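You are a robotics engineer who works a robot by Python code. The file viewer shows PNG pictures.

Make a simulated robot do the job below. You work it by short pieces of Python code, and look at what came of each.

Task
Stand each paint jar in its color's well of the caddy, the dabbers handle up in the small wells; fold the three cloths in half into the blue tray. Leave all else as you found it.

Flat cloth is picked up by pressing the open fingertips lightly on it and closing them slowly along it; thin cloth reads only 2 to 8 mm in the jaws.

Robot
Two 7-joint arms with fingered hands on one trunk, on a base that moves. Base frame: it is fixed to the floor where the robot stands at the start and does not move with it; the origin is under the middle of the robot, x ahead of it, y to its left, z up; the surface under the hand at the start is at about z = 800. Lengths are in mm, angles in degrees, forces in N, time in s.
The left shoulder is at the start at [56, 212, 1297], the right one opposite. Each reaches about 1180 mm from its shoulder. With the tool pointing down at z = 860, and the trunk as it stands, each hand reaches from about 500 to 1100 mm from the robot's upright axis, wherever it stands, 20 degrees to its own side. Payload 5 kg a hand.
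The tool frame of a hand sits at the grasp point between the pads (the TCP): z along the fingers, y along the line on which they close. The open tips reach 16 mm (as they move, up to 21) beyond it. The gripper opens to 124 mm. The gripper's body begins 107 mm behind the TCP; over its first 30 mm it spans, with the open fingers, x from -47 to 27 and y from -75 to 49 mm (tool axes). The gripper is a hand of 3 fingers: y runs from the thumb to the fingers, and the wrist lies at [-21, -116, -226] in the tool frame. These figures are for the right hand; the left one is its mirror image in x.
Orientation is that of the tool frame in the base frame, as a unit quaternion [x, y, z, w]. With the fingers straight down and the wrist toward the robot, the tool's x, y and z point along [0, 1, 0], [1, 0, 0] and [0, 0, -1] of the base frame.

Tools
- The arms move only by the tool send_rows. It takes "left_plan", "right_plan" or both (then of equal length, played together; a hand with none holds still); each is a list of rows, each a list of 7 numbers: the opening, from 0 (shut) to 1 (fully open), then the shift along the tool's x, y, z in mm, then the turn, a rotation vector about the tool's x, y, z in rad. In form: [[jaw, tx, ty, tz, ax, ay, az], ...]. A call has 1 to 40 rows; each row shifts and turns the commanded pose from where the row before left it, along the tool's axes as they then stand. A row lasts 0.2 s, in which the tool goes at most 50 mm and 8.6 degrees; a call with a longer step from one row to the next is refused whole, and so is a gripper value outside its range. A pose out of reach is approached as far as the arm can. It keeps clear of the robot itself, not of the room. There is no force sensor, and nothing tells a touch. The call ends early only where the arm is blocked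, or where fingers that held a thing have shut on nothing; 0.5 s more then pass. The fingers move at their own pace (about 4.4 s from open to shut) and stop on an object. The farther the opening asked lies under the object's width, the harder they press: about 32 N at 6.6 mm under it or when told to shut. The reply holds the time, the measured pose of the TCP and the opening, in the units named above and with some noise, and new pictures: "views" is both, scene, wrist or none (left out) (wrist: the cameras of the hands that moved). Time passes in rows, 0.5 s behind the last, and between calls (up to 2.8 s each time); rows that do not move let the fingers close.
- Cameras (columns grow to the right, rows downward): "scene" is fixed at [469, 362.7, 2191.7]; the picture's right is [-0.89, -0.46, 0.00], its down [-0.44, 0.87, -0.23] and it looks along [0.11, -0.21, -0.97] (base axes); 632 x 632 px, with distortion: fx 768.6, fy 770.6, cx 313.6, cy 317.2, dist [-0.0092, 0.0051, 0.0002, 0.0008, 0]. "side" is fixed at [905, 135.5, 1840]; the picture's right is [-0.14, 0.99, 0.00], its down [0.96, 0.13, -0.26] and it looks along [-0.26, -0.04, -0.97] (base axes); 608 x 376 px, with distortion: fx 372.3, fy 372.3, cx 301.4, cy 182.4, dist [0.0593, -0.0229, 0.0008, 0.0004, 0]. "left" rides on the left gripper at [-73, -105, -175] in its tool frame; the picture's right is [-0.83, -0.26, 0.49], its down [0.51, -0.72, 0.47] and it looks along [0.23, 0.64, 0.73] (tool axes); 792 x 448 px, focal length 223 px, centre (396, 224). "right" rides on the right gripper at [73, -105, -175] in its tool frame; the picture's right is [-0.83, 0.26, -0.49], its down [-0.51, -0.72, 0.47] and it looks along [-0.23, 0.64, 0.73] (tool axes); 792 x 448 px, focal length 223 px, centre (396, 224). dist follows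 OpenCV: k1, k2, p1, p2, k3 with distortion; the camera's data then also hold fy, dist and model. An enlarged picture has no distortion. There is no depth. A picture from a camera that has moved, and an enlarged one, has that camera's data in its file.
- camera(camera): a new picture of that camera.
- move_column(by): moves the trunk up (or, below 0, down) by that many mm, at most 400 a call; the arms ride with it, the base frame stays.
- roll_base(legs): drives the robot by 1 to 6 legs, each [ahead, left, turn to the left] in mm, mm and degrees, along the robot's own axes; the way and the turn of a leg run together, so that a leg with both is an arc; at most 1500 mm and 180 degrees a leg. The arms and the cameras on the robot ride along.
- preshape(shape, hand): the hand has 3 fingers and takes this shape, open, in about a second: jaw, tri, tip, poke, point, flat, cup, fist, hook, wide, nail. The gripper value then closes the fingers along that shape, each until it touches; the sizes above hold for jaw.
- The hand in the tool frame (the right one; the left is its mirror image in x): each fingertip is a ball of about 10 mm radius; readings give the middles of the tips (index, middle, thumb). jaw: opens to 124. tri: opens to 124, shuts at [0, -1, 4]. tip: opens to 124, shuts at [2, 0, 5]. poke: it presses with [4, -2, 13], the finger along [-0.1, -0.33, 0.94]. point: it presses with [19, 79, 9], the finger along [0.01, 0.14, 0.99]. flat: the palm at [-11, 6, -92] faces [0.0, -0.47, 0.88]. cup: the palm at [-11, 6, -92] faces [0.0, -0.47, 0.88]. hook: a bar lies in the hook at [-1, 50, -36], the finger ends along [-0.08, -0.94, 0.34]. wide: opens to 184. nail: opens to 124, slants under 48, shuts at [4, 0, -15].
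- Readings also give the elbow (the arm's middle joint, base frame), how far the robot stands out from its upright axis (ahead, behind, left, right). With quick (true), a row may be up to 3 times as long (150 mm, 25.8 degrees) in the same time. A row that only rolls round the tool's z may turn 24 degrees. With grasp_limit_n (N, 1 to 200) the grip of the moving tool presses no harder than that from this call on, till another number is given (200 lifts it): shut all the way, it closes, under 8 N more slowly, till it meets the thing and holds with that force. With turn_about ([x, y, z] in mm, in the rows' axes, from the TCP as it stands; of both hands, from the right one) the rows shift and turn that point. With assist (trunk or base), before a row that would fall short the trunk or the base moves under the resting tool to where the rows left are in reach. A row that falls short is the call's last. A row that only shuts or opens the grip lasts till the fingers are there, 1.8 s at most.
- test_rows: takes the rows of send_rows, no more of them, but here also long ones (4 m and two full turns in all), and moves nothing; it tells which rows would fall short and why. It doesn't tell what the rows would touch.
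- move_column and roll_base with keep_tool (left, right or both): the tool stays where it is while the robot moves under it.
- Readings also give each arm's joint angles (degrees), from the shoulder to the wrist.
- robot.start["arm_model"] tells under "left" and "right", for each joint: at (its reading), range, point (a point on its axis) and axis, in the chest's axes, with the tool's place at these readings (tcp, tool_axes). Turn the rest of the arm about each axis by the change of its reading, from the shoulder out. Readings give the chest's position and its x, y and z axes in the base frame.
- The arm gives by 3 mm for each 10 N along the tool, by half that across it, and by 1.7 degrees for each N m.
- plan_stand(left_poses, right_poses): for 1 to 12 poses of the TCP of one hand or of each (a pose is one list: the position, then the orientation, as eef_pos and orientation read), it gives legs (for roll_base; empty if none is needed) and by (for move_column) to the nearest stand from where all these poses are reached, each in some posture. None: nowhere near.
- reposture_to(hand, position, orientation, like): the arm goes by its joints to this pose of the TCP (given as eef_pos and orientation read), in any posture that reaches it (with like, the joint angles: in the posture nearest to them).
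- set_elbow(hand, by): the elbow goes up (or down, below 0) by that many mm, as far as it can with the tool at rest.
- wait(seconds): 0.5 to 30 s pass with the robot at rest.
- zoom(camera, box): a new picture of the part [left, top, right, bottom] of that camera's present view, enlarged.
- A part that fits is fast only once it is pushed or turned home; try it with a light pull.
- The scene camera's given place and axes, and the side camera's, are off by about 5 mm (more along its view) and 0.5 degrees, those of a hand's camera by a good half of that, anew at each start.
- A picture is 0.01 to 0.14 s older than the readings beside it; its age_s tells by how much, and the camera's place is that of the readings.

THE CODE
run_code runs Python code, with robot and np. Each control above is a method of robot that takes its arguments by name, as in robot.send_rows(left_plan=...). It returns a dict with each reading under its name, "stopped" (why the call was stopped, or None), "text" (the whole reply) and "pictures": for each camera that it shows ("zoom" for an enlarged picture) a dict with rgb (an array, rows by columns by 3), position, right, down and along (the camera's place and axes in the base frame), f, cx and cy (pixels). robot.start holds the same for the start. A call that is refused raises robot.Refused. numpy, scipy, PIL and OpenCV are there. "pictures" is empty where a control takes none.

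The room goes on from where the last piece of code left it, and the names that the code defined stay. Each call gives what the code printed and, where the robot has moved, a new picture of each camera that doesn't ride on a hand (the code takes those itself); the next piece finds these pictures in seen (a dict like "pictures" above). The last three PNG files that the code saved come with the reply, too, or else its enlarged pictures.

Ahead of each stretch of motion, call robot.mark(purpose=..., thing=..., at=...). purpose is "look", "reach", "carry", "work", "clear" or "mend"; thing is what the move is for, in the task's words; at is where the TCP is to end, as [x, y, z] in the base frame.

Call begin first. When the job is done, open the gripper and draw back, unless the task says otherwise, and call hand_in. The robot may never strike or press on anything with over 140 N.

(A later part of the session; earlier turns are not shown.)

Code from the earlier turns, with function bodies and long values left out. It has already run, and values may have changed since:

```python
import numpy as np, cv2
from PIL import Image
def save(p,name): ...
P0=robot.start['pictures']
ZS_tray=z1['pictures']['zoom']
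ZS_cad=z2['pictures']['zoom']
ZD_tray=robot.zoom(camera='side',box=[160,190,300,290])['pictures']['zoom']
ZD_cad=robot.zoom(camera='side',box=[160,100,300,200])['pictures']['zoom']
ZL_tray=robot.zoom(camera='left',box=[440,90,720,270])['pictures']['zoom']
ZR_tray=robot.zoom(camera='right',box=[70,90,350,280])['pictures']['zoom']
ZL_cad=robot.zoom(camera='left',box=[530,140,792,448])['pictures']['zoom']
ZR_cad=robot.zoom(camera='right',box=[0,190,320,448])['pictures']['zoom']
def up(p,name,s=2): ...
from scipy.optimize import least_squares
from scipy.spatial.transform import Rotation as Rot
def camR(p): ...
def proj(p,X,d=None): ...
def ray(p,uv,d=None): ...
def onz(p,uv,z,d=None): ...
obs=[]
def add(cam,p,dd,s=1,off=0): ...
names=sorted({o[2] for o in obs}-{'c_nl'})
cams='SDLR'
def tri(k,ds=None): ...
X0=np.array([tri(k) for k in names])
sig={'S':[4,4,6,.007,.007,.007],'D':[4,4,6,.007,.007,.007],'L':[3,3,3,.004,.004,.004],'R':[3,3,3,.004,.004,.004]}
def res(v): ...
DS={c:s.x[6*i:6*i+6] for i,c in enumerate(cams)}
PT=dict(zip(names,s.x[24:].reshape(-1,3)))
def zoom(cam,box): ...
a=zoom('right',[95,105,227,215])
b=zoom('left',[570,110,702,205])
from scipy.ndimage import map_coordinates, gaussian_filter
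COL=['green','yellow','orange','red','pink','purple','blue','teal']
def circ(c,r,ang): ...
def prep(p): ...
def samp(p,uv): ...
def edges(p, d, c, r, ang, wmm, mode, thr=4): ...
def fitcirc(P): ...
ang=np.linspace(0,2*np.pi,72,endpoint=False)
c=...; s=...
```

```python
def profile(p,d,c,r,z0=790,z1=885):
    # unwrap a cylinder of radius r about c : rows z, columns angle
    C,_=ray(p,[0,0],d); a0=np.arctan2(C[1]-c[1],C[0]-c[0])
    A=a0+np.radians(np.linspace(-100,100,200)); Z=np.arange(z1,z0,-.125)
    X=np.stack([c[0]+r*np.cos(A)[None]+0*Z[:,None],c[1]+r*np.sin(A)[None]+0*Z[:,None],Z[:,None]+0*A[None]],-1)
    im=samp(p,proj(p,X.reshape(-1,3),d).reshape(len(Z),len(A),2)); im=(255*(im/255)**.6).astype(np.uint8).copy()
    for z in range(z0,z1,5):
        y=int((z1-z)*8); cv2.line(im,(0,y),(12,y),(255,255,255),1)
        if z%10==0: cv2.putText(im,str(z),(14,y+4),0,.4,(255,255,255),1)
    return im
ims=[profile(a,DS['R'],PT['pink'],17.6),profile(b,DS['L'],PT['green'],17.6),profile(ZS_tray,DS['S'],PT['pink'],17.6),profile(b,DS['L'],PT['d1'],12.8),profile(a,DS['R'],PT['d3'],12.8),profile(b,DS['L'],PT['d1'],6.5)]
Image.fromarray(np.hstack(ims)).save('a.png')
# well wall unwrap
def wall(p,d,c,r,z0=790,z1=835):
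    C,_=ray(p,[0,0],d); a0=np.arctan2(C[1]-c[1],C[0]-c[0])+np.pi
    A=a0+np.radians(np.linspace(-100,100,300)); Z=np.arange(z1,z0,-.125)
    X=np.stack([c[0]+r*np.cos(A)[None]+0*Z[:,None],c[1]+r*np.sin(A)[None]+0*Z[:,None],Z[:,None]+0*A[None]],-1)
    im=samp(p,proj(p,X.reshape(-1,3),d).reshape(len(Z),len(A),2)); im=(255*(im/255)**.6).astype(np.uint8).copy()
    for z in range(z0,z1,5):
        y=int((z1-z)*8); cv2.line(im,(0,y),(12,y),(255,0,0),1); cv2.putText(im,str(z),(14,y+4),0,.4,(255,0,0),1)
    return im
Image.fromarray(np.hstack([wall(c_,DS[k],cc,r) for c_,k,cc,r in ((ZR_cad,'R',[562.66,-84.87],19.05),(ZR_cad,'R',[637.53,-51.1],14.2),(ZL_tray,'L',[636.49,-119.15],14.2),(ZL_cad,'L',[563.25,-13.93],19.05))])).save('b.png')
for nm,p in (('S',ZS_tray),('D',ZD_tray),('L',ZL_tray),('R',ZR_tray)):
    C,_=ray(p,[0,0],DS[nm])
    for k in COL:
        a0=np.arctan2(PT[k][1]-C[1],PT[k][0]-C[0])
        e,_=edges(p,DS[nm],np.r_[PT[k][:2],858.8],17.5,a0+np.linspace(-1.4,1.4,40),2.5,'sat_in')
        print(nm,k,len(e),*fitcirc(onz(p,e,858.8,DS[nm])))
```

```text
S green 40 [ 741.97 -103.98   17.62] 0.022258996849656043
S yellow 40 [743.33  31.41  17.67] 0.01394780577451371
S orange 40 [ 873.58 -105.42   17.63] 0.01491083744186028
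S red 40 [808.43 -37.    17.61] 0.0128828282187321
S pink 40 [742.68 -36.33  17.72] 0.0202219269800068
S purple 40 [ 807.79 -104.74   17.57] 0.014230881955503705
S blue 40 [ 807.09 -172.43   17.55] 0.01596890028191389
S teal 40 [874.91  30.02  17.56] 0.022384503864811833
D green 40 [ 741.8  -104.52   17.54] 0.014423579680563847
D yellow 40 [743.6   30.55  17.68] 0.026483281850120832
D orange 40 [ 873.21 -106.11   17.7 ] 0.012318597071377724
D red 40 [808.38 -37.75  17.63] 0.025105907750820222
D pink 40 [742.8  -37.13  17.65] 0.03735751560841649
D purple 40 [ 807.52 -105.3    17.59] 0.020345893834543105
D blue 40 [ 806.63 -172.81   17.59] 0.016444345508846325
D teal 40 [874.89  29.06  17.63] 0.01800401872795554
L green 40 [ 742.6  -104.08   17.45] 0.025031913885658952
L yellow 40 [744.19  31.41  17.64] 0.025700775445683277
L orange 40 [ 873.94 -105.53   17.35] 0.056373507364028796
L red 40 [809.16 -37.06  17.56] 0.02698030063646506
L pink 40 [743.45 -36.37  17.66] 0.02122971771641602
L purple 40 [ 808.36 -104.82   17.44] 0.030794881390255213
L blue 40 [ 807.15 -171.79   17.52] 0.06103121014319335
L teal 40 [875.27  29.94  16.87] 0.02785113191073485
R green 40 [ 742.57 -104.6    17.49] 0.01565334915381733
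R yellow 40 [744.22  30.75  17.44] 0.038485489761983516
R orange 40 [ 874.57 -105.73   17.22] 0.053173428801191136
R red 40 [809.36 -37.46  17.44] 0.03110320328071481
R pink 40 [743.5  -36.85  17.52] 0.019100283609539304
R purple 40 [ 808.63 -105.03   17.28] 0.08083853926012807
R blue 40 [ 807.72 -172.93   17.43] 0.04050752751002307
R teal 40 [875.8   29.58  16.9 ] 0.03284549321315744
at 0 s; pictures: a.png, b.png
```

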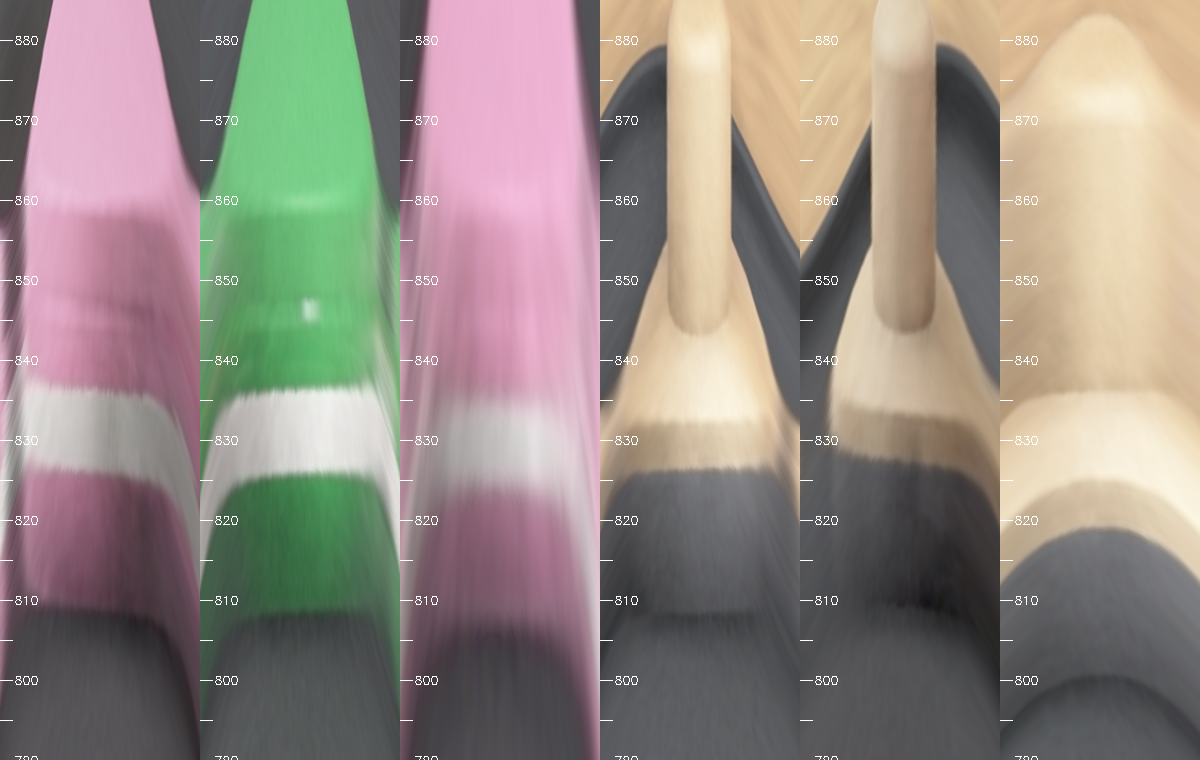

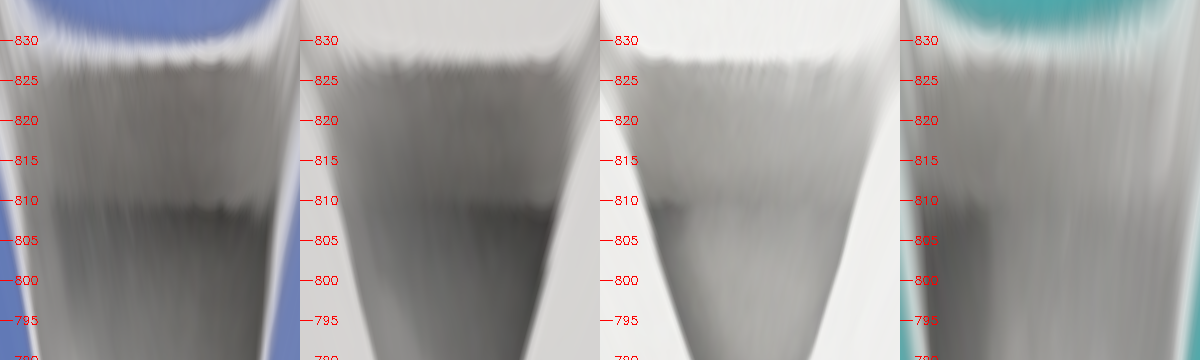

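```python
def pose_of(r,h): return np.array(r[h+'_eef_pos'],float),Rot.from_quat(r[h+'_orientation'])
RD=Rot.from_matrix(np.array([[0,1,0],[1,0,0],[0,0,-1.]]).T)
def yawR(deg,tilt=0): return Rot.from_euler('z',deg,degrees=True)*Rot.from_euler('y',-tilt,degrees=True)*RD
def rel(p0,R0,p1,R1,j): return [float(j)]+list(map(float,R0.inv().apply(np.array(p1)-p0)))+list(map(float,(R0.inv()*R1).as_rotvec()))
p0,R0=pose_of(robot.start,'right')
for k in ['yellow','teal','d1','blue','wred','wgreen','wteal','worange']:
    t=robot.test_rows(right_plan=[rel(p0,R0,np.r_[PT[k][:2],905],RD,1),[1,0,0,60,0,0,0]])
    print(k,t['text'][:500])
a=zoom('side',[0,0,200,290]); save(a,'a.png'); ZD_box=a
b=zoom('scene',[240,0,580,210]); save(b,'b.png'); ZS_box=b
c=zoom('side',[270,100,608,376]); save(c,'c.png'); ZD_cl=c
```

```text
yellow every row is in reach
right fingertips at the last pose, as now bent (base frame): [[815.0, 40.0, 841.0], [816.0, 15.0, 840.0], [672.0, 31.0, 843.0]]
teal every row is in reach
right fingertips at the last pose, as now bent (base frame): [[946.0, 38.0, 841.0], [947.0, 13.0, 840.0], [803.0, 29.0, 843.0]]
d1 every row is in reach
right fingertips at the last pose, as now bent (base frame): [[813.0, -163.0, 841.0], [814.0, -188.0, 840.0], [670.0, -172.0, 843.0]]
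blue every row is in reach
right fingertips at the last pose, as now bent (base frame): [[878.0, -164.0, 841.0], [879.0, -189.0, 840.0], [735.0, -172.0, 843.0]]
wred every row is in reach
right fingertips at the last pose, as now bent (base frame): [[559.0, -5.0, 841.0], [560.0, -30.0, 840.0], [416.0, -14.0, 843.0]]
wgreen every row is in reach
right fingertips at the last pose, as now bent (base frame): [[557.0, -213.0, 841.0], [558.0, -238.0, 840.0], [414.0, -222.0, 843.0]]
wteal every row is in reach
right fingertips at the last pose, as now bent (base frame): [[634.0, -6.0, 841.0], [635.0, -31.0, 840.0], [491.0, -15.0, 843.0]]
worange every row is in reach
right fingertips at the last pose, as now bent (base frame): [[559.0, -74.0, 841.0], [560.0, -99.0, 840.0], [416.0, -83.0, 843.0]]
at 0 s; pictures: scene, side, a.png, b.png, c.png
```

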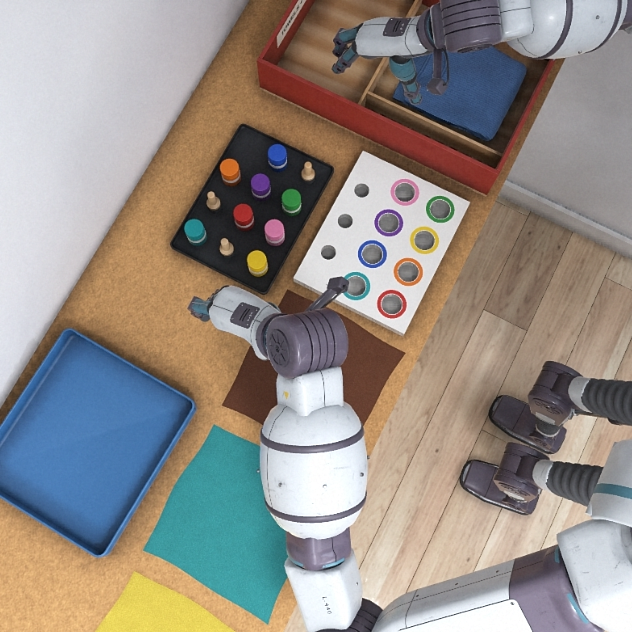

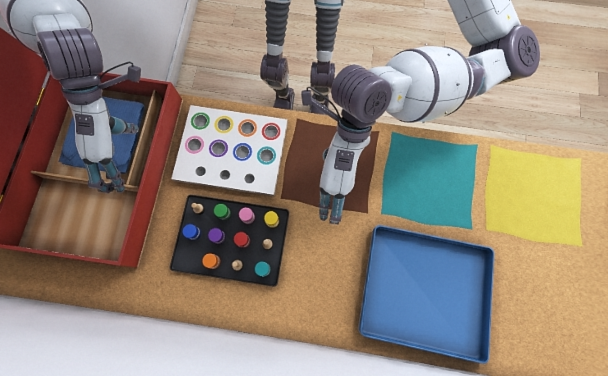

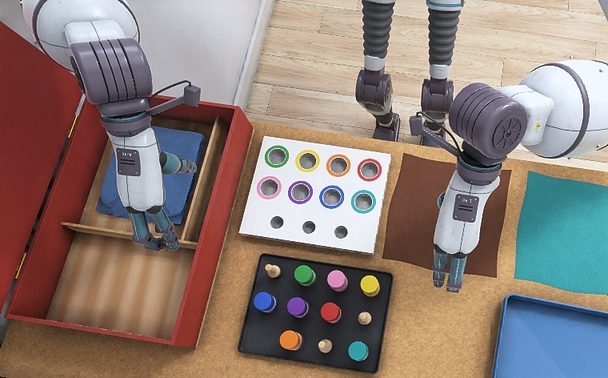

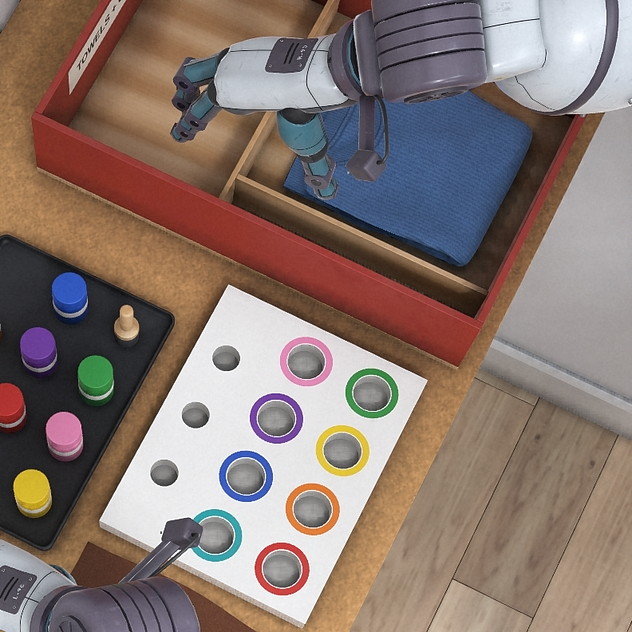

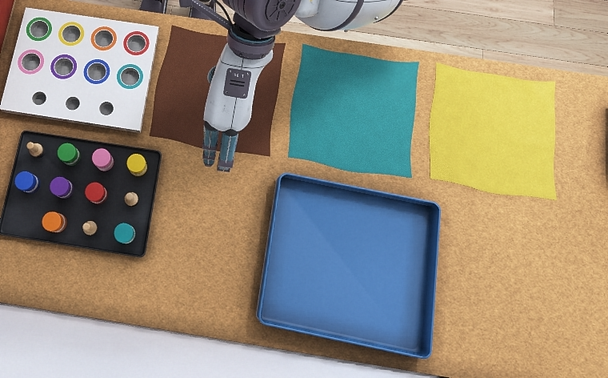

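```python
def tri2(L):
    A=np.zeros((3,3));b=np.zeros(3);rs=[]
    for p,d,uv in L:
        C,D=ray(p,uv,d);D=D[0]/np.linalg.norm(D[0]);M=np.eye(3)-np.outer(D,D);A+=M;b+=M@C;rs.append((M,C))
    X=np.linalg.solve(A,b); return X,max(np.linalg.norm(M@(X-C)) for M,C in rs)
print('box far top',tri2([(ZS_box,DS['S'],(32,114)),(ZD_box,DS['D'],(170,345)),(P0['right'],DS['R'],(401,185))]))
print('box far bot',tri2([(ZS_box,DS['S'],(37,168)),(ZD_box,DS['D'],(194,347)),(P0['left'],DS['L'],(632,73))]))
print('box near top',tri2([(ZS_box,DS['S'],(481,327)),(ZD_box,DS['D'],(240,108))]))
print('box near bot',tri2([(ZS_box,DS['S'],(458,367)),(ZD_box,DS['D'],(253,126))]))
print('hinge',onz(ZD_box,[(7,317),(85,98)],925,DS['D']))
print('brown',tri2([(P0['scene'],DS['S'],(288,291)),(ZD_cl,DS['D'],(150,135)),(ZL_cad,DS['L'],(414,192)),(ZR_tray,DS['R'],(87,258.5))]))
print('teal',tri2([(P0['scene'],DS['S'],(216,425)),(ZD_cl,DS['D'],(289,156)),(ZL_cad,DS['L'],(189,294))]))
for n,uv in dict(brown=[(171,26),(285,43),(270,156),(150,135)],teal=[(303,43),(419,62),(412,178),(289,156)],yellow=[(436,63),(555,81),(557,200),(431,179)]).items(): print(n,onz(ZD_cl,uv,806,DS['D']))
print('tray',tri2([(P0['scene'],DS['S'],(195,404)),(ZD_cl,DS['D'],(280,174))]),tri2([(P0['scene'],DS['S'],(103,556)),(ZD_cl,DS['D'],(440,205))]),tri2([(P0['scene'],DS['S'],(69,329)),(ZD_cl,DS['D'],(257,320))]))
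print(onz(ZD_cl,[(280,174),(440,205),(430,359),(257,320)],840,DS['D']))
```

```text
box far top (array([ 915.5 , -305.6 ,  907.09]), np.float64(2.0204967885571037))
box far bot (array([ 915.75, -306.51,  800.84]), np.float64(3.0460930791463716))
box near top (array([ 418.27, -298.78,  901.85]), np.float64(2.4679061386866334))
box near bot (array([ 418.23, -292.26,  821.92]), np.float64(1.033470680056204))
hinge [[ 908.52 -607.49  925.  ]
 [ 453.82 -608.52  925.  ]]
brown (array([675.15,  43.76, 802.87]), np.float64(2.2172182581585416))
teal (array([677.16, 327.03, 806.06]), np.float64(2.5034257406013922))
brown [[429.41  51.2  806.  ]
 [434.17 298.51 806.  ]
 [683.27 289.79 806.  ]
 [674.52  43.85 806.  ]]
teal [[428.73 336.65 806.  ]
 [437.41 583.24 806.  ]
 [687.66 573.8  806.  ]
 [677.88 327.67 806.  ]]
yellow [[434.61 618.91 806.  ]
 [440.   866.22 806.  ]
 [691.12 857.26 806.  ]
 [684.34 611.27 806.  ]]
tray (array([721.64, 310.21, 828.99]), np.float64(1.4536320784603343)) (array([737.44, 610.02, 840.69]), np.float64(2.9270379235094794)) (array([993.64, 293.73, 824.81]), np.float64(2.11818558710231))
[[ 722.92  307.01  840.  ]
 [ 739.04  612.87  840.  ]
 [1011.89  597.31  840.  ]
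 [ 991.03  289.58  840.  ]]
at 0 s; pictures: none, as the robot has not moved
```

```python
print('wall foot',onz(ZS_box,[(477,373),(625,447)],0,DS['S']),onz(ZD_box,[(273,5),(245,105)],0,DS['D']))
def tips_world(r,h):
    p,R=pose_of(r,h); return p+R.apply(np.array(r[h+'_fingertips']))
def draw_ball(im,p,X,r,d,col,s=1):
    C,_=ray(p,[0,0],d); v=X-C; L=np.linalg.norm(v); v/=L; e1=np.cross(v,[0,0,1.]); e1/=np.linalg.norm(e1); e2=np.cross(v,e1)
    t=np.linspace(0,2*np.pi,40); P=X-v*r*r/L+r*np.sqrt(1-r*r/L/L)*(np.cos(t)[:,None]*e1+np.sin(t)[:,None]*e2)
    cv2.polylines(im,[np.round((proj(p,P,d)*s-.5)*16).astype(np.int32)],True,col,1,cv2.LINE_AA,4)
T=tips_world(robot.start,'right'); ims=[]
for box in ([380,170,480,250],[330,320,430,400]):
    p=zoom('right',box); im=(255*(p['rgb']/255)**.6).astype(np.uint8).copy()
    al=np.r_[9.7*np.array(p['along']),0,0,0]
    for X in T: draw_ball(im,p,X,10,None,(255,0,0)); draw_ball(im,p,X,10,al,(0,255,0))
    ims.append(im)
Image.fromarray(np.vstack(ims)).save('a.png')
ims=[]
for cam,c,box in (('scene','S',[320,10,430,120]),('side','D',[60,105,160,205])):
    p=zoom(cam,box); im=(255*(p['rgb']/255)**.7).astype(np.uint8).copy()
    for X in T: draw_ball(im,p,X,10,DS[c],(255,255,0))
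    Image.fromarray(im).save(c+'.png')
```

```text
wall foot [[ 356.98 -687.09    0.  ]
 [  90.39 -678.62    0.  ]] [[-572.04 -688.47    0.  ]
 [ -67.49 -697.34    0.  ]]
at 0 s; pictures: a.png, S.png, D.png
```

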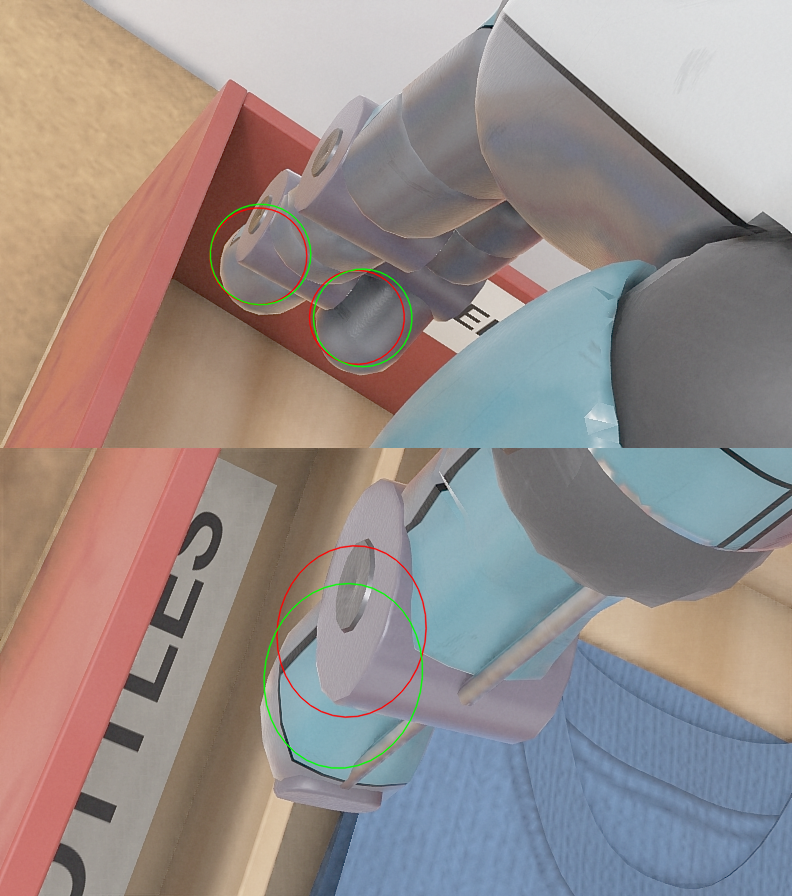

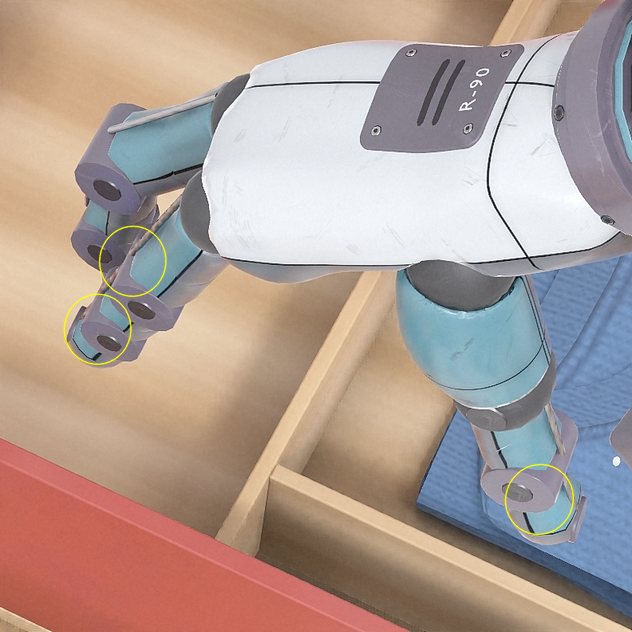

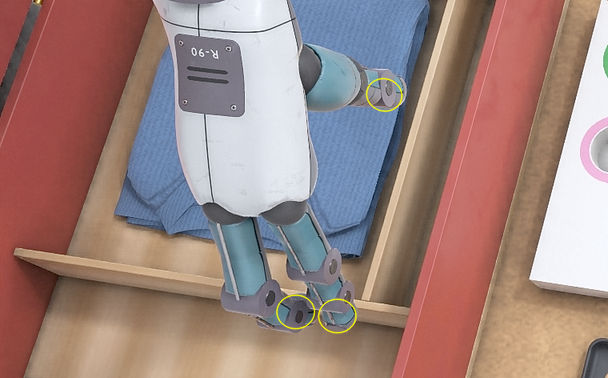

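```python
robot.mark(purpose='reach',thing='yellow paint jar',at=[744,31,853])
r=robot.roll_base(legs=[[0,175,0]])
print(r['text'])
```

```text
t: 2.6
left_eef_pos: [673.8, 349.6, 998.2]
left_orientation: [0.706, 0.708, 0.0, -0.004]
left_width: 123.6
left_shape: jaw
left_fingertips: [[-8.6, 70.3, 4.6], [16.2, 71.6, 5.2], [1.4, -72.5, 1.8]]
left_joint angles: [65.0, 44.1, -42.7, 122.1, 35.8, -93.4, 51.5]
left_elbow: [321.8, 702.0, 1054.0]
right_eef_pos: [679.2, -134.0, 1013.8]
right_orientation: [0.707, 0.707, 0.004, 0.001]
right_width: 123.8
right_shape: jaw
right_fingertips: [[9.8, 70.6, 4.0], [-15.9, 71.5, 4.7], [0.7, -71.5, 2.5]]
right_joint angles: [60.7, 59.5, -35.6, 119.9, -133.2, 80.7, -135.8]
right_elbow: [242.9, -439.1, 1113.1]
trunk travel left (down, up): [-486.0, 77.0]
robot x, y, heading: [-0.8, 170.1, 0.0]
stands out: [770.0, 260.0, 620.0, 710.0]
chest position: [37.0, 174.8, 1304.7]
chest axes: [[0.9303, 0.0002, -0.3668], [-0.0004, 1.0, -0.0005], [0.3668, 0.0006, 0.9303]]
at 3 s; pictures: scene, side
```

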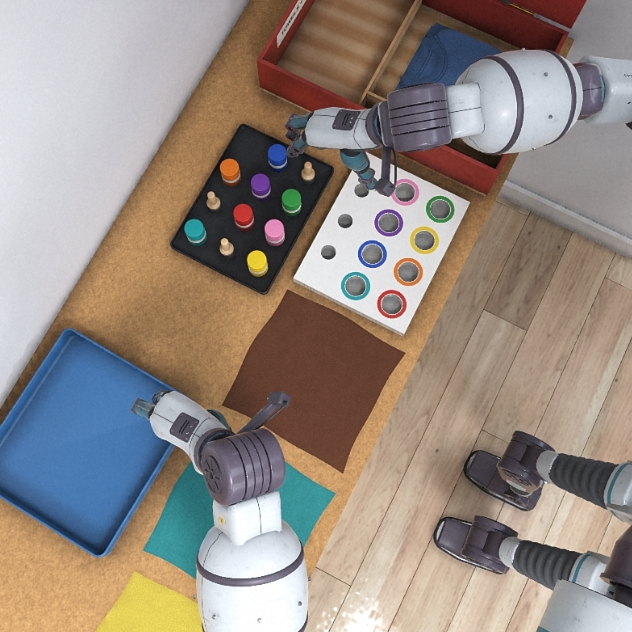

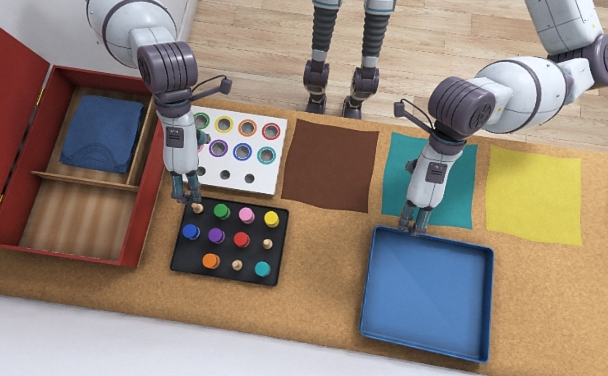

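```python
LAST=r
ZR2_tray=zoom('right',[190,150,420,290]); ZR2_cad=zoom('right',[130,270,400,448]); R2=robot.camera(camera='right')['pictures']['right']
save(R2,'a.png')
ZD_brown=zoom('side',[270,105,390,220]); ZS_brown=zoom('scene',[215,280,415,480])
WELL=['w'+x for x in COL]+['ws1','ws2','ws3']
M=dict(zc=827.3,zl=858.8,ro=27.17,rs=14.2,rl=17.6,rb=18.1,zb1=836.3,zb2=826.3)
XY={k:PT[k][:2].copy() for k in PT}
def occl(p,d,X,present,skip=None):
    # is X hidden by a standing jar / dabber ?
    C,_=ray(p,[0,0],d); hid=np.zeros(len(X),bool)
    for k,c in present.items():
        if k==skip: continue
        for z in np.arange(810,876 if k[0]=='d' else 862,3.):
            rr=20 if k[0]!='d' else (15 if z<838 else 8.5)
            t=(z-C[2])/(X[:,2]-C[2]); Q=C+(X-C)*t[:,None]
            hid|=(t<1)&(t>0)&(np.hypot(Q[:,0]-c[0],Q[:,1]-c[1])<rr)
    return hid
def collect(p,d,present,wells=WELL,w=2.5):
    C,_=ray(p,[0,0],d); R=camR(p); out=[]
    def go(k,key,c,rk,zk,A,mode,skip=None,thr=4):
        X=circ(np.r_[c,M[zk]],M[rk],A); ok=~occl(p,d,X,present,skip)&((X-C)@R[2]>30)
        if ok.sum()<6: return
        e,_=edges(p,d,np.r_[c,M[zk]],M[rk],A[ok],w,mode,thr)
        if len(e)>=6: out.append((key,rk,zk,e))
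    for k in wells:
        if k[:2]=='ws':
            if not any(np.hypot(*(c-XY[k]))<10 for c in present.values()): go(k,k,XY[k],'rs','zc',ang[::2],'bright_out')
        else: go(k,k,XY[k],'ro','zc',ang[::2],'ringout')
    for k,c in present.items():
        if k[0]=='d' or c[0]<690: continue
        a0=np.arctan2(c[1]-C[1],c[0]-C[0])
        go(k,k,c,'rl','zl',a0+np.linspace(-1.3,1.3,16),'sat_in',k)
        el=np.degrees(np.arctan2(C[2]-830,np.hypot(*(c-C[:2]))))
        if el<66:
            go(k,k,c,'rb','zb1',a0+np.pi+np.linspace(-1,1,14),'min_out',k)
            go(k,k,c,'rb','zb2',a0+np.pi+np.linspace(-1,1,14),'min_in',k)
    return out
PRES={k:XY[k] for k in COL+['d1','d2','d3']}
views=[('S',ZS_tray),('S',ZS_cad),('D',ZD_tray),('D',ZD_cad),('L',ZL_tray),('L',ZL_cad),('R',ZR_tray),('R',ZR_cad),('R',ZR2_tray),('R',ZR2_cad)]
E=[(c,p,collect(p,DS[c],PRES)) for c,p in views]
keys=WELL+COL; mk=list(M)
def prior(c,d,p):
    al=np.array(p['along']); a=d[:3]@al; lat=d[:3]-a*al
    sa,sl,sr=(12,4,.007) if c in 'SD' else (8,3.5,.005)
    return np.r_[a/sa,lat/sl,d[3:]/sr]
def unpack(v):
    ds={c:v[6*i:6*i+6] for i,c in enumerate(cams)}; m=dict(zip(mk,v[24:24+len(mk)])); xy=dict(zip(keys,v[24+len(mk):].reshape(-1,2))); return ds,m,xy
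def eres(p,d,L,m,xy):
    r=[]
    for k,rk,zk,e in L:
        Q=onz(p,e,m[zk],d); r.append(np.hypot(Q[:,0]-xy[k][0],Q[:,1]-xy[k][1])-m[rk])
    return np.concatenate(r) if r else np.zeros(0)
def cauchy(x,s): return np.sign(x)*np.sqrt(np.log1p((x/s)**2))
def res2(v):
    ds,m,xy=unpack(v); r=[cauchy(eres(p,ds[c],L,m,xy),.25) for c,p,L in E]
    for c,p in (('S',ZS_cad),('D',ZD_cad),('L',ZL_cad),('R',ZR_cad)): r.append(prior(c,ds[c],p))
    return np.concatenate(r)
v0=np.r_[np.concatenate([DS[c] for c in cams]),[M[k] for k in mk],np.concatenate([XY[k] for k in keys])]
s=least_squares(res2,v0,x_scale='jac',max_nfev=40)
ds,m,xy=unpack(s.x)
for c in cams: print(c,ds[c][:3],np.degrees(ds[c][3:]))
print(m); 
for k in keys: print(k,xy[k])
for c,p,L in E:
    e=eres(p,ds[c],L,m,xy); print(c,len(e),np.median(np.abs(e)).round(3))
```

```text
S [-1.01  1.97  9.83] [-0.01  0.36 -0.31]
D [-3.88 -0.31 -9.25] [-0.1   0.14  0.38]
L [-3.58 -1.9   6.28] [-0.39 -0.38 -0.02]
R [ 7.48 -1.82 -9.12] [-0.01  0.15  0.08]
{'zc': np.float64(823.6393884711594), 'zl': np.float64(856.1320011369265), 'ro': np.float64(27.30709402341642), 'rs': np.float64(14.298738569381753), 'rl': np.float64(17.633588300022353), 'rb': np.float64(17.964621143160915), 'zb1': np.float64(834.3466329411268), 'zb2': np.float64(823.687326098814)}
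wgreen [ 486.79 -225.22]
wyellow [ 487.58 -155.28]
worange [488.38 -85.34]
wred [489.19 -15.39]
wpink [ 561.75 -226.11]
wpurple [ 562.55 -156.16]
wblue [563.34 -86.2 ]
wteal [564.14 -16.25]
ws1 [ 637.12 -191.91]
ws2 [ 637.9  -121.97]
ws3 [638.69 -52.03]
green [ 744.   -106.13]
yellow [745.34  29.68]
orange [ 876.08 -107.49]
red [810.71 -38.87]
pink [744.73 -38.28]
purple [ 810.04 -106.8 ]
blue [ 809.41 -174.71]
teal [877.31  28.45]
S 252 0.038
S 403 0.036
D 128 0.059
D 396 0.043
L 417 0.065
L 455 0.09
R 402 0.071
R 374 0.057
R 352 0.064
R 247 0.044
at 3 s; pictures: a.png
```

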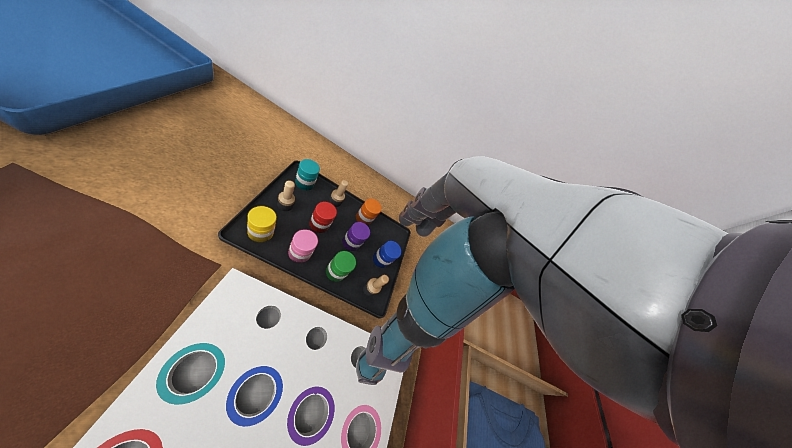

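```python
DS=ds; M=m; XY.update(xy)
for k in ('d1','d2','d3'): XY[k]=tri(k,DS)[:2]; print(k,tri(k,DS))
PRES={k:XY[k].copy() for k in COL+['d1','d2','d3']}
from scipy.spatial.transform import Slerp
def blend(W,rad):
    W=[np.array(w,float) for w in W]; P=[W[0]]
    for i in range(1,len(W)-1):
        a,b=W[i-1]-W[i],W[i+1]-W[i]; la,lb=np.linalg.norm(a),np.linalg.norm(b)
        if la<1e-6 or lb<1e-6: continue
        rr=rad[i-1] if np.ndim(rad) else rad
        A=W[i]+a/la*min(rr,la*(.5 if i>1 else 1)); B=W[i]+b/lb*min(rr,lb*(.5 if i<len(W)-2 else 1))
        for t in np.linspace(0,1,15): P.append((1-t)**2*A+2*t*(1-t)*W[i]+t*t*B)
    P.append(W[-1]); return np.array(P)
def traj(W,rad=25,vmax=45,v0=10,v1=5,acc=9,n=None):
    P=blend(W,rad); s=np.r_[0,np.cumsum(np.linalg.norm(np.diff(P,axis=0),axis=1)+1e-9)]; L=s[-1]
    g=np.linspace(0,L,400); v=np.minimum(vmax,np.minimum(np.sqrt(v0**2+2*acc*g),np.sqrt(v1**2+2*acc*(L-g))))
    t=np.r_[0,np.cumsum(np.diff(g)/((v[1:]+v[:-1])/2))]
    N=max(int(np.ceil(t[-1])),n or 1); ss=np.interp(np.linspace(0,t[-1],N+1)[1:],t,g)
    return np.stack([np.interp(ss,s,P[:,i]) for i in range(3)],1),ss/max(L,1e-9)
def rows_from(p0,R0,P,Rs,J):
    out=[]
    for p,R,j in zip(P,Rs,J): out.append(rel(p0,R0,p,R,j)); p0,R0=np.array(p),R
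    return out
def plan(h,W,jaw,R1=None,rfrac=(0,1),**kw):
    p0,R0=pose_of(LAST,h); P,u=traj([p0]+list(W),**kw)
    if R1 is None: Rs=[R0]*len(P)
    else:
        sl=Slerp([0,1],Rot.concatenate([R0,R1])); Rs=[sl(float(np.clip((x-rfrac[0])/(rfrac[1]-rfrac[0]),0,1))) for x in u]
    J=[jaw(x) for x in u] if callable(jaw) else [jaw]*len(P)
    return rows_from(p0,R0,P,Rs,J)
def send(show='r',**kw):
    global LAST
    r=robot.send_rows(**kw); LAST=r
    for h in ('left','right'):
        if h+'_plan' in kw: print(h,'t',r['t'],r[h+'_eef_pos'],r[h+'_orientation'],'w',r[h+'_width'],r[h+'_fingertips'],'elb',r[h+'_elbow'],'stopped:',r['stopped'])
    if r['stopped']: print(r['text'])
    return r
OFF=np.array([-1.4,3.3])
robot.mark(purpose='reach',thing='green paint jar',at=[*map(float,XY['green']+OFF),855])
rows=plan('right',[np.r_[XY['green']+OFF,940],np.r_[XY['green']+OFF,890]],48/124,RD,rad=45,n=13)
r=send(right_plan=rows)
print(r['text'])
H=robot.camera(camera='right')['pictures']['right']; save(H,'a.png')
```

```text
d1 [ 743.38 -173.83  868.54]
d2 [876.52 -39.42 868.83]
d3 [810.78  28.76 869.02]
right t 5.5 [742.8, -103.3, 889.4] [0.707, 0.707, 0.003, -0.001] w 48.8 [[7.9, 33.8, 4.5], [-14.9, 33.6, 4.5], [-0.3, -35.2, 3.0]] elb [273.9, -387.0, 1050.9] stopped: None
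t: 5.5
left_eef_pos: [673.9, 349.1, 998.2]
left_orientation: [0.706, 0.708, 0.0, -0.004]
left_width: 123.6
left_shape: jaw
left_fingertips: [[-8.6, 70.3, 4.6], [16.2, 71.6, 5.2], [1.4, -72.5, 1.8]]
left_joint angles: [65.0, 44.1, -42.7, 122.1, 35.8, -93.5, 51.5]
left_elbow: [323.1, 701.9, 1054.0]
right_eef_pos: [742.8, -103.3, 889.4]
right_orientation: [0.707, 0.707, 0.003, -0.001]
right_width: 48.8
right_shape: jaw
right_fingertips: [[7.9, 33.8, 4.5], [-14.9, 33.6, 4.5], [-0.3, -35.2, 3.0]]
right_joint angles: [58.5, 49.7, -42.3, 107.0, -143.8, 72.1, -137.6]
right_elbow: [273.9, -387.0, 1050.9]
right joints allow a turn about the tool's z of: [310.0, -30.0]
trunk travel left (down, up): [-486.0, 77.0]
robot x, y, heading: [-0.8, 170.2, 0.0]
stands out: [820.0, 260.0, 620.0, 660.0]
chest position: [37.0, 174.1, 1304.2]
chest axes: [[0.93, 0.0002, -0.3675], [-0.0003, 1.0, 0.0], [0.3675, 0.0001, 0.93]]
at 6 s; pictures: scene, side, a.png
```

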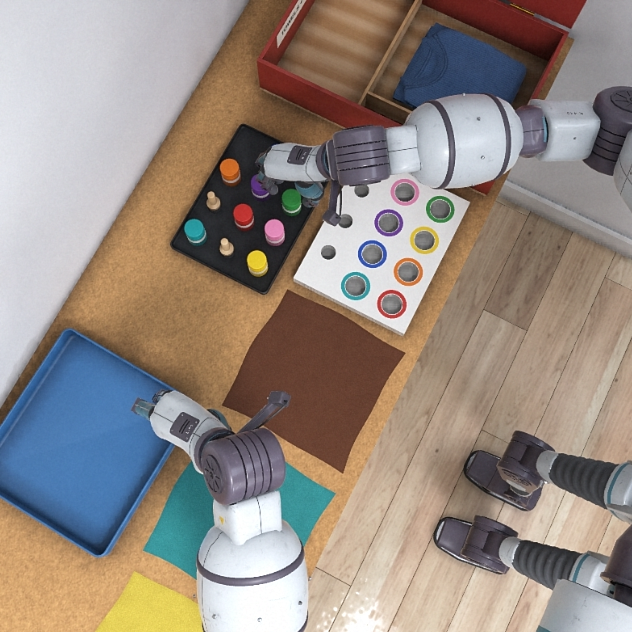

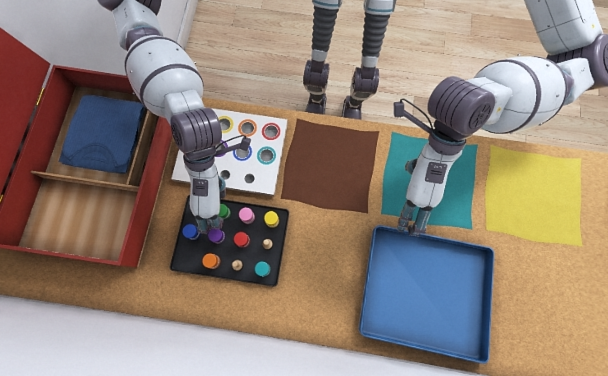

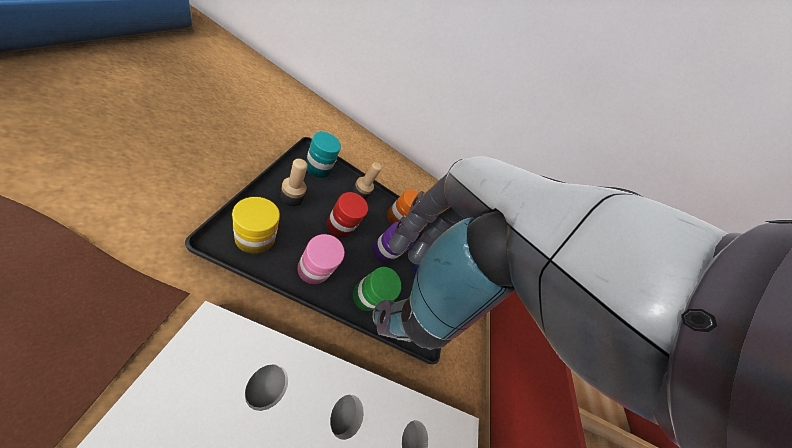

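```python
def locate(pics,d0,present,wells=WELL,it=(3.5,1.5),ps=(4,.006)):
    d=np.array(d0,float)
    for w in it:
        Ls=[collect(p,d,present,wells,w) for p in pics]
        f=lambda v:np.concatenate([cauchy(eres(p,v,L,M,XY),.25) for p,L in zip(pics,Ls)]+[(v[:3]-d0[:3])/ps[0],(v[3:]-d0[3:])/ps[1]])
        d=least_squares(f,d,x_scale=[1,1,1,.003,.003,.003]).x
    e=np.concatenate([eres(p,d,L,M,XY) for p,L in zip(pics,Ls)])
    return d,len(e),np.median(np.abs(e))
def told2world(p,d,X):
    # a point that rides with the camera, told -> true
    C=np.array(p['position'],float); return C+d[:3]+Rot.from_rotvec(d[3:]).apply(np.array(X)-C)
pa=zoom('right',[220,120,440,320]); pb=zoom('right',[220,330,440,448])
d,n,e=locate([pa,pb],DS['R'],PRES); print(d[:3],np.degrees(d[3:]),n,e)
p=zoom('right',[320,200,480,360]); im=(255*(p['rgb']/255)**.6).astype(np.uint8).copy()
T=tips_world(LAST,'right')
for X in T: draw_ball(im,p,X,10,d,(255,255,0))
Image.fromarray(im).resize((1584,896),Image.LANCZOS).save('a.png')
for cam,c,box in (('scene','S',[235,130,345,240]),('side','D',[165,180,265,260])):
    p=zoom(cam,box); im=(255*(p['rgb']/255)**.7).astype(np.uint8).copy()
    for X in T: draw_ball(im,p,X,10,DS[c],(255,255,0))
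    Image.fromarray(im).save(c+'.png')
```

```text
[ 7.17 -2.08 -9.38] [-0.01  0.15  0.15] 335 0.06474197644826774
at 6 s; pictures: a.png, S.png, D.png
```

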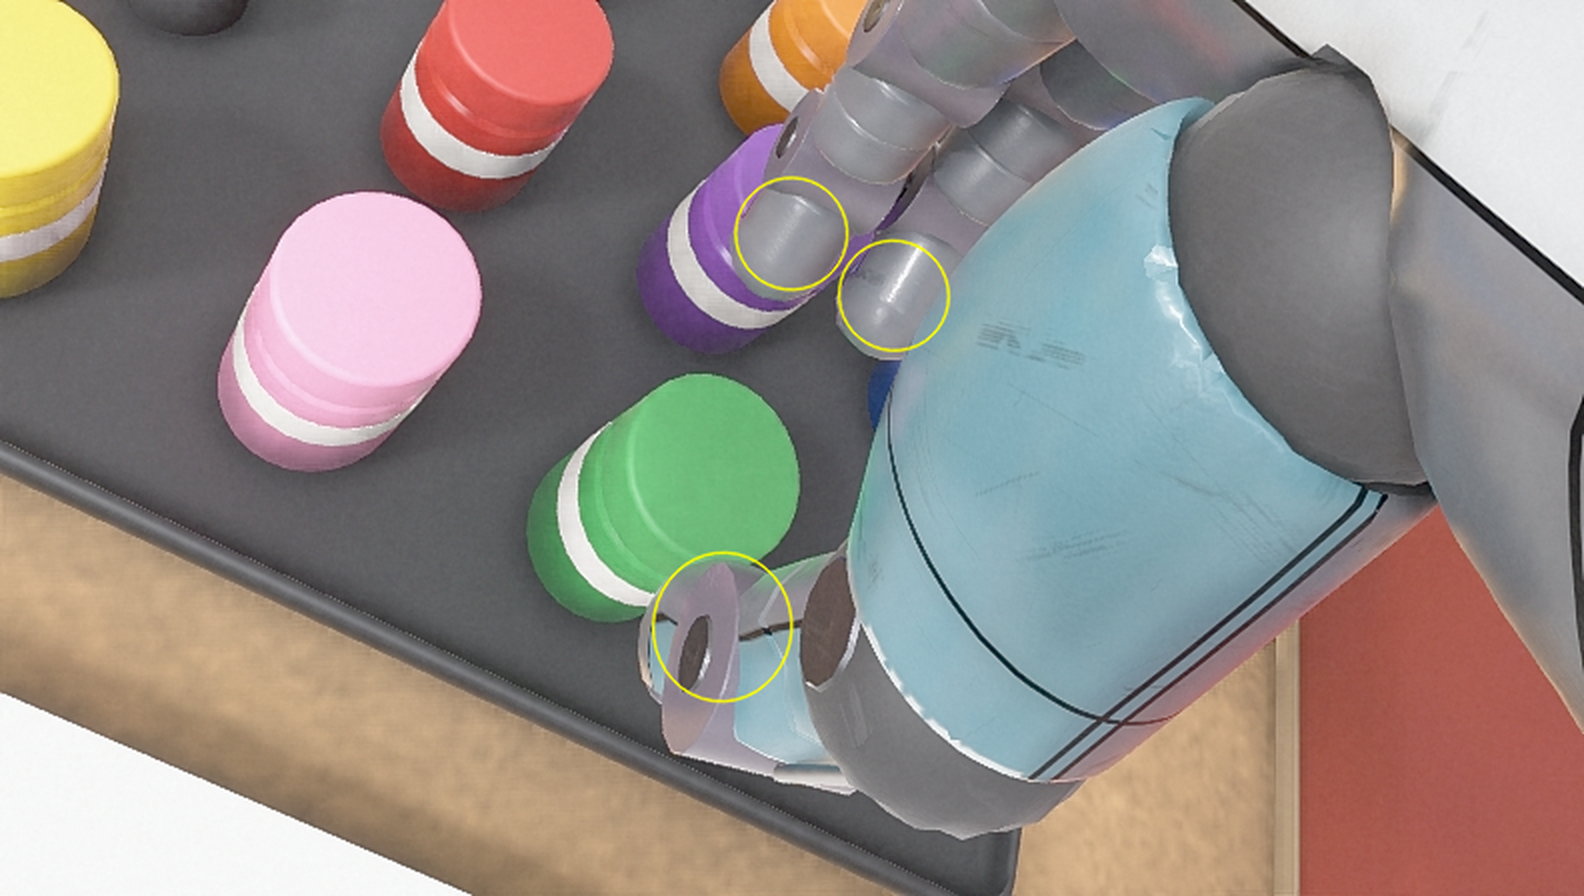

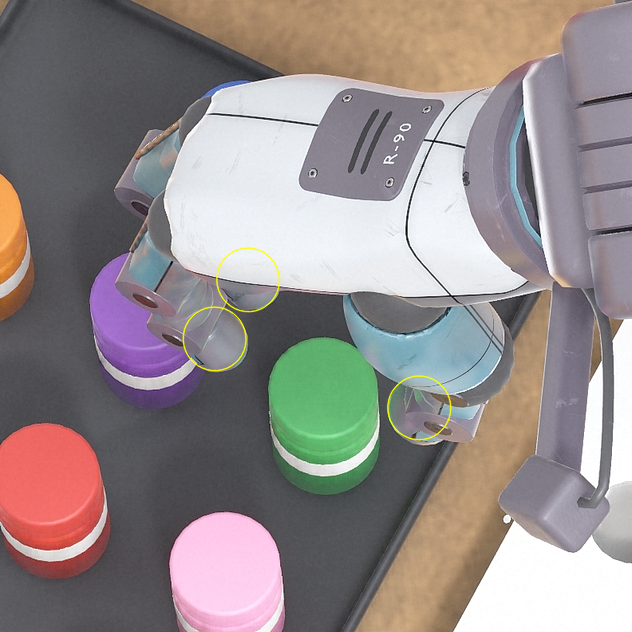

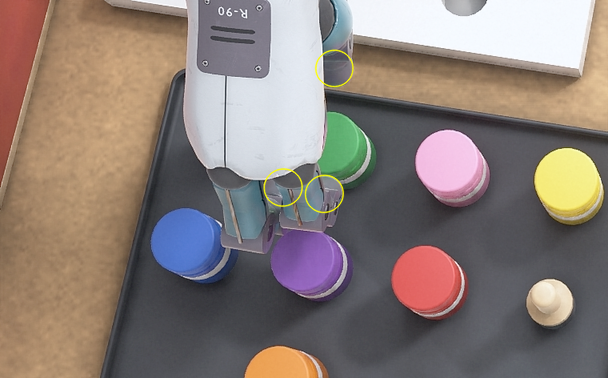

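```python
ps=zoom('scene',[235,130,345,240]); ph=zoom('right',[320,200,480,360]); pd=zoom('side',[165,180,265,260])
p0,R0=pose_of(LAST,'right')
for n,a,b in (('index distal joint',(170,338),(394,67.5)),('index middle joint',(146,300),(437,6)),('thumb distal joint',(439,427),(347,326))):
    X,e=tri2([(ps,DS['S'],a),(ph,d,b)]); print(n,X,e,R0.inv().apply(X-p0))
```

```text
index distal joint [786.76 -85.21 895.95] 0.22174158594080104 [18.12 43.98 -6.33]
index middle joint [791.73 -82.17 926.59] 0.46348378529306494 [ 21.34  49.03 -36.93]
thumb distal joint [695.89 -93.41 905.32] 0.5220774041650582 [  9.98 -46.87 -16.  ]
at 6 s; pictures: 045_zoom.png, 046_zoom.png, 047_zoom.png
```

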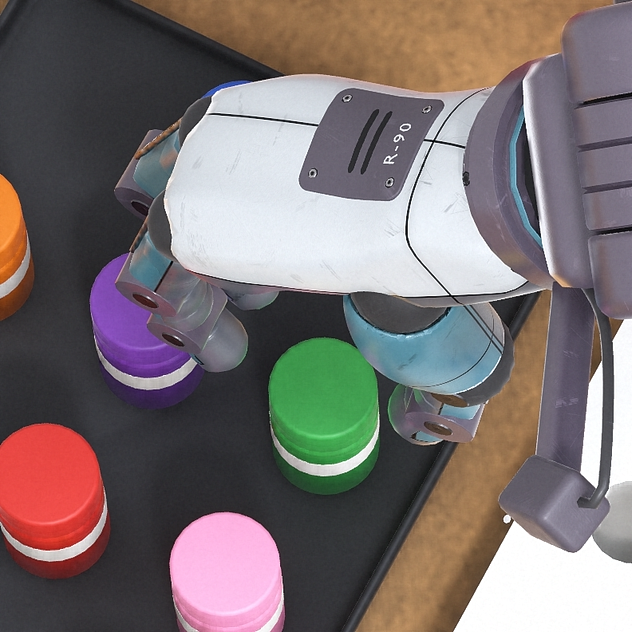

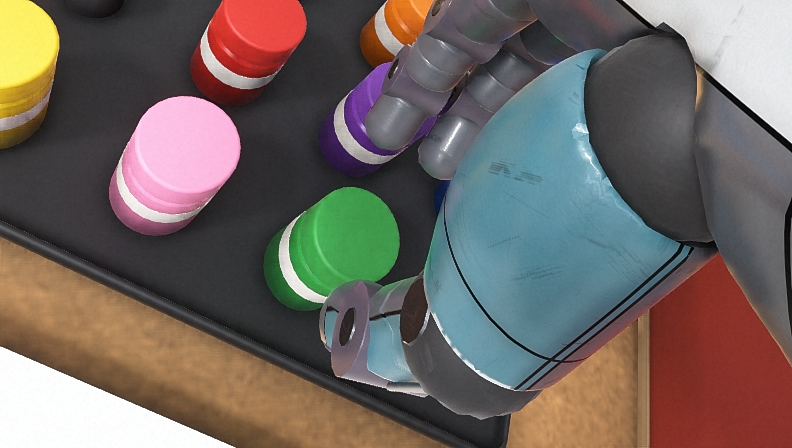

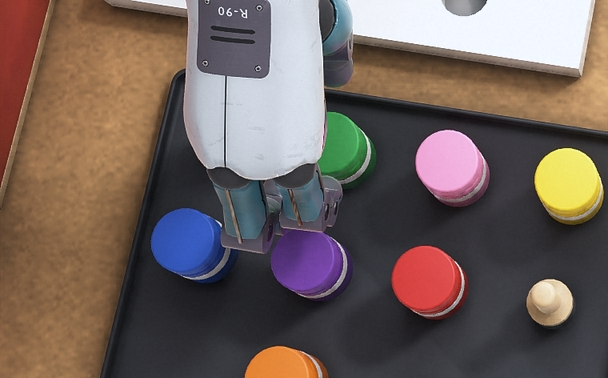

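```python
OFF=np.array([-2.5,3.3]); JO=43/124; ZG=852.5
robot.mark(purpose='reach',thing='green paint jar',at=[*map(float,XY['green']+OFF),ZG])
rows=plan('right',[np.r_[XY['green']+OFF,880],np.r_[XY['green']+OFF,ZG]],JO,RD,rad=5,v0=6,v1=4,acc=5)
rows+=[[JO,0,0,0,0,0,0],[0,0,0,0,0,0,0]]
r=send(right_plan=rows,grasp_limit_n=15)
pa=zoom('right',[200,130,440,350]); pb=zoom('right',[200,340,440,448])
d,n,e=locate([pa,pb],DS['R'],{k:v for k,v in PRES.items()}); print(d[:3],np.degrees(d[3:]),n,e)
p=zoom('right',[320,230,460,340]); im=(255*(p['rgb']/255)**.7).astype(np.uint8).copy()
def draw_circ(im,p,d,c,r,col,s=1): cv2.polylines(im,[np.round((proj(p,circ(c,r,ang),d)*s-.5)*16).astype(np.int32)],True,col,1,cv2.LINE_AA,4)
im=cv2.resize(im,None,fx=2,fy=2,interpolation=cv2.INTER_CUBIC)
for z,rr in ((M['zl'],M['rl']),(M['zb1'],M['rb']),(M['zb2'],M['rb']),(806,M['rb'])): draw_circ(im,p,d,np.r_[XY['green'],z],rr,(255,255,0),2)
Image.fromarray(im).save('a.png')
```

```text
right t 8.1 [741.5, -103.5, 853.1] [0.707, 0.707, -0.003, 0.003] w 27.3 [[9.3, 23.7, 5.4], [-14.9, 23.8, 5.1], [-0.1, -24.0, 4.0]] elb [268.0, -381.9, 1040.0] stopped: None
[ 7.45 -1.86 -9.12] [-0.03  0.2   0.12] 283 0.07123491439469376
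at 8 s; pictures: scene, side, a.png
```

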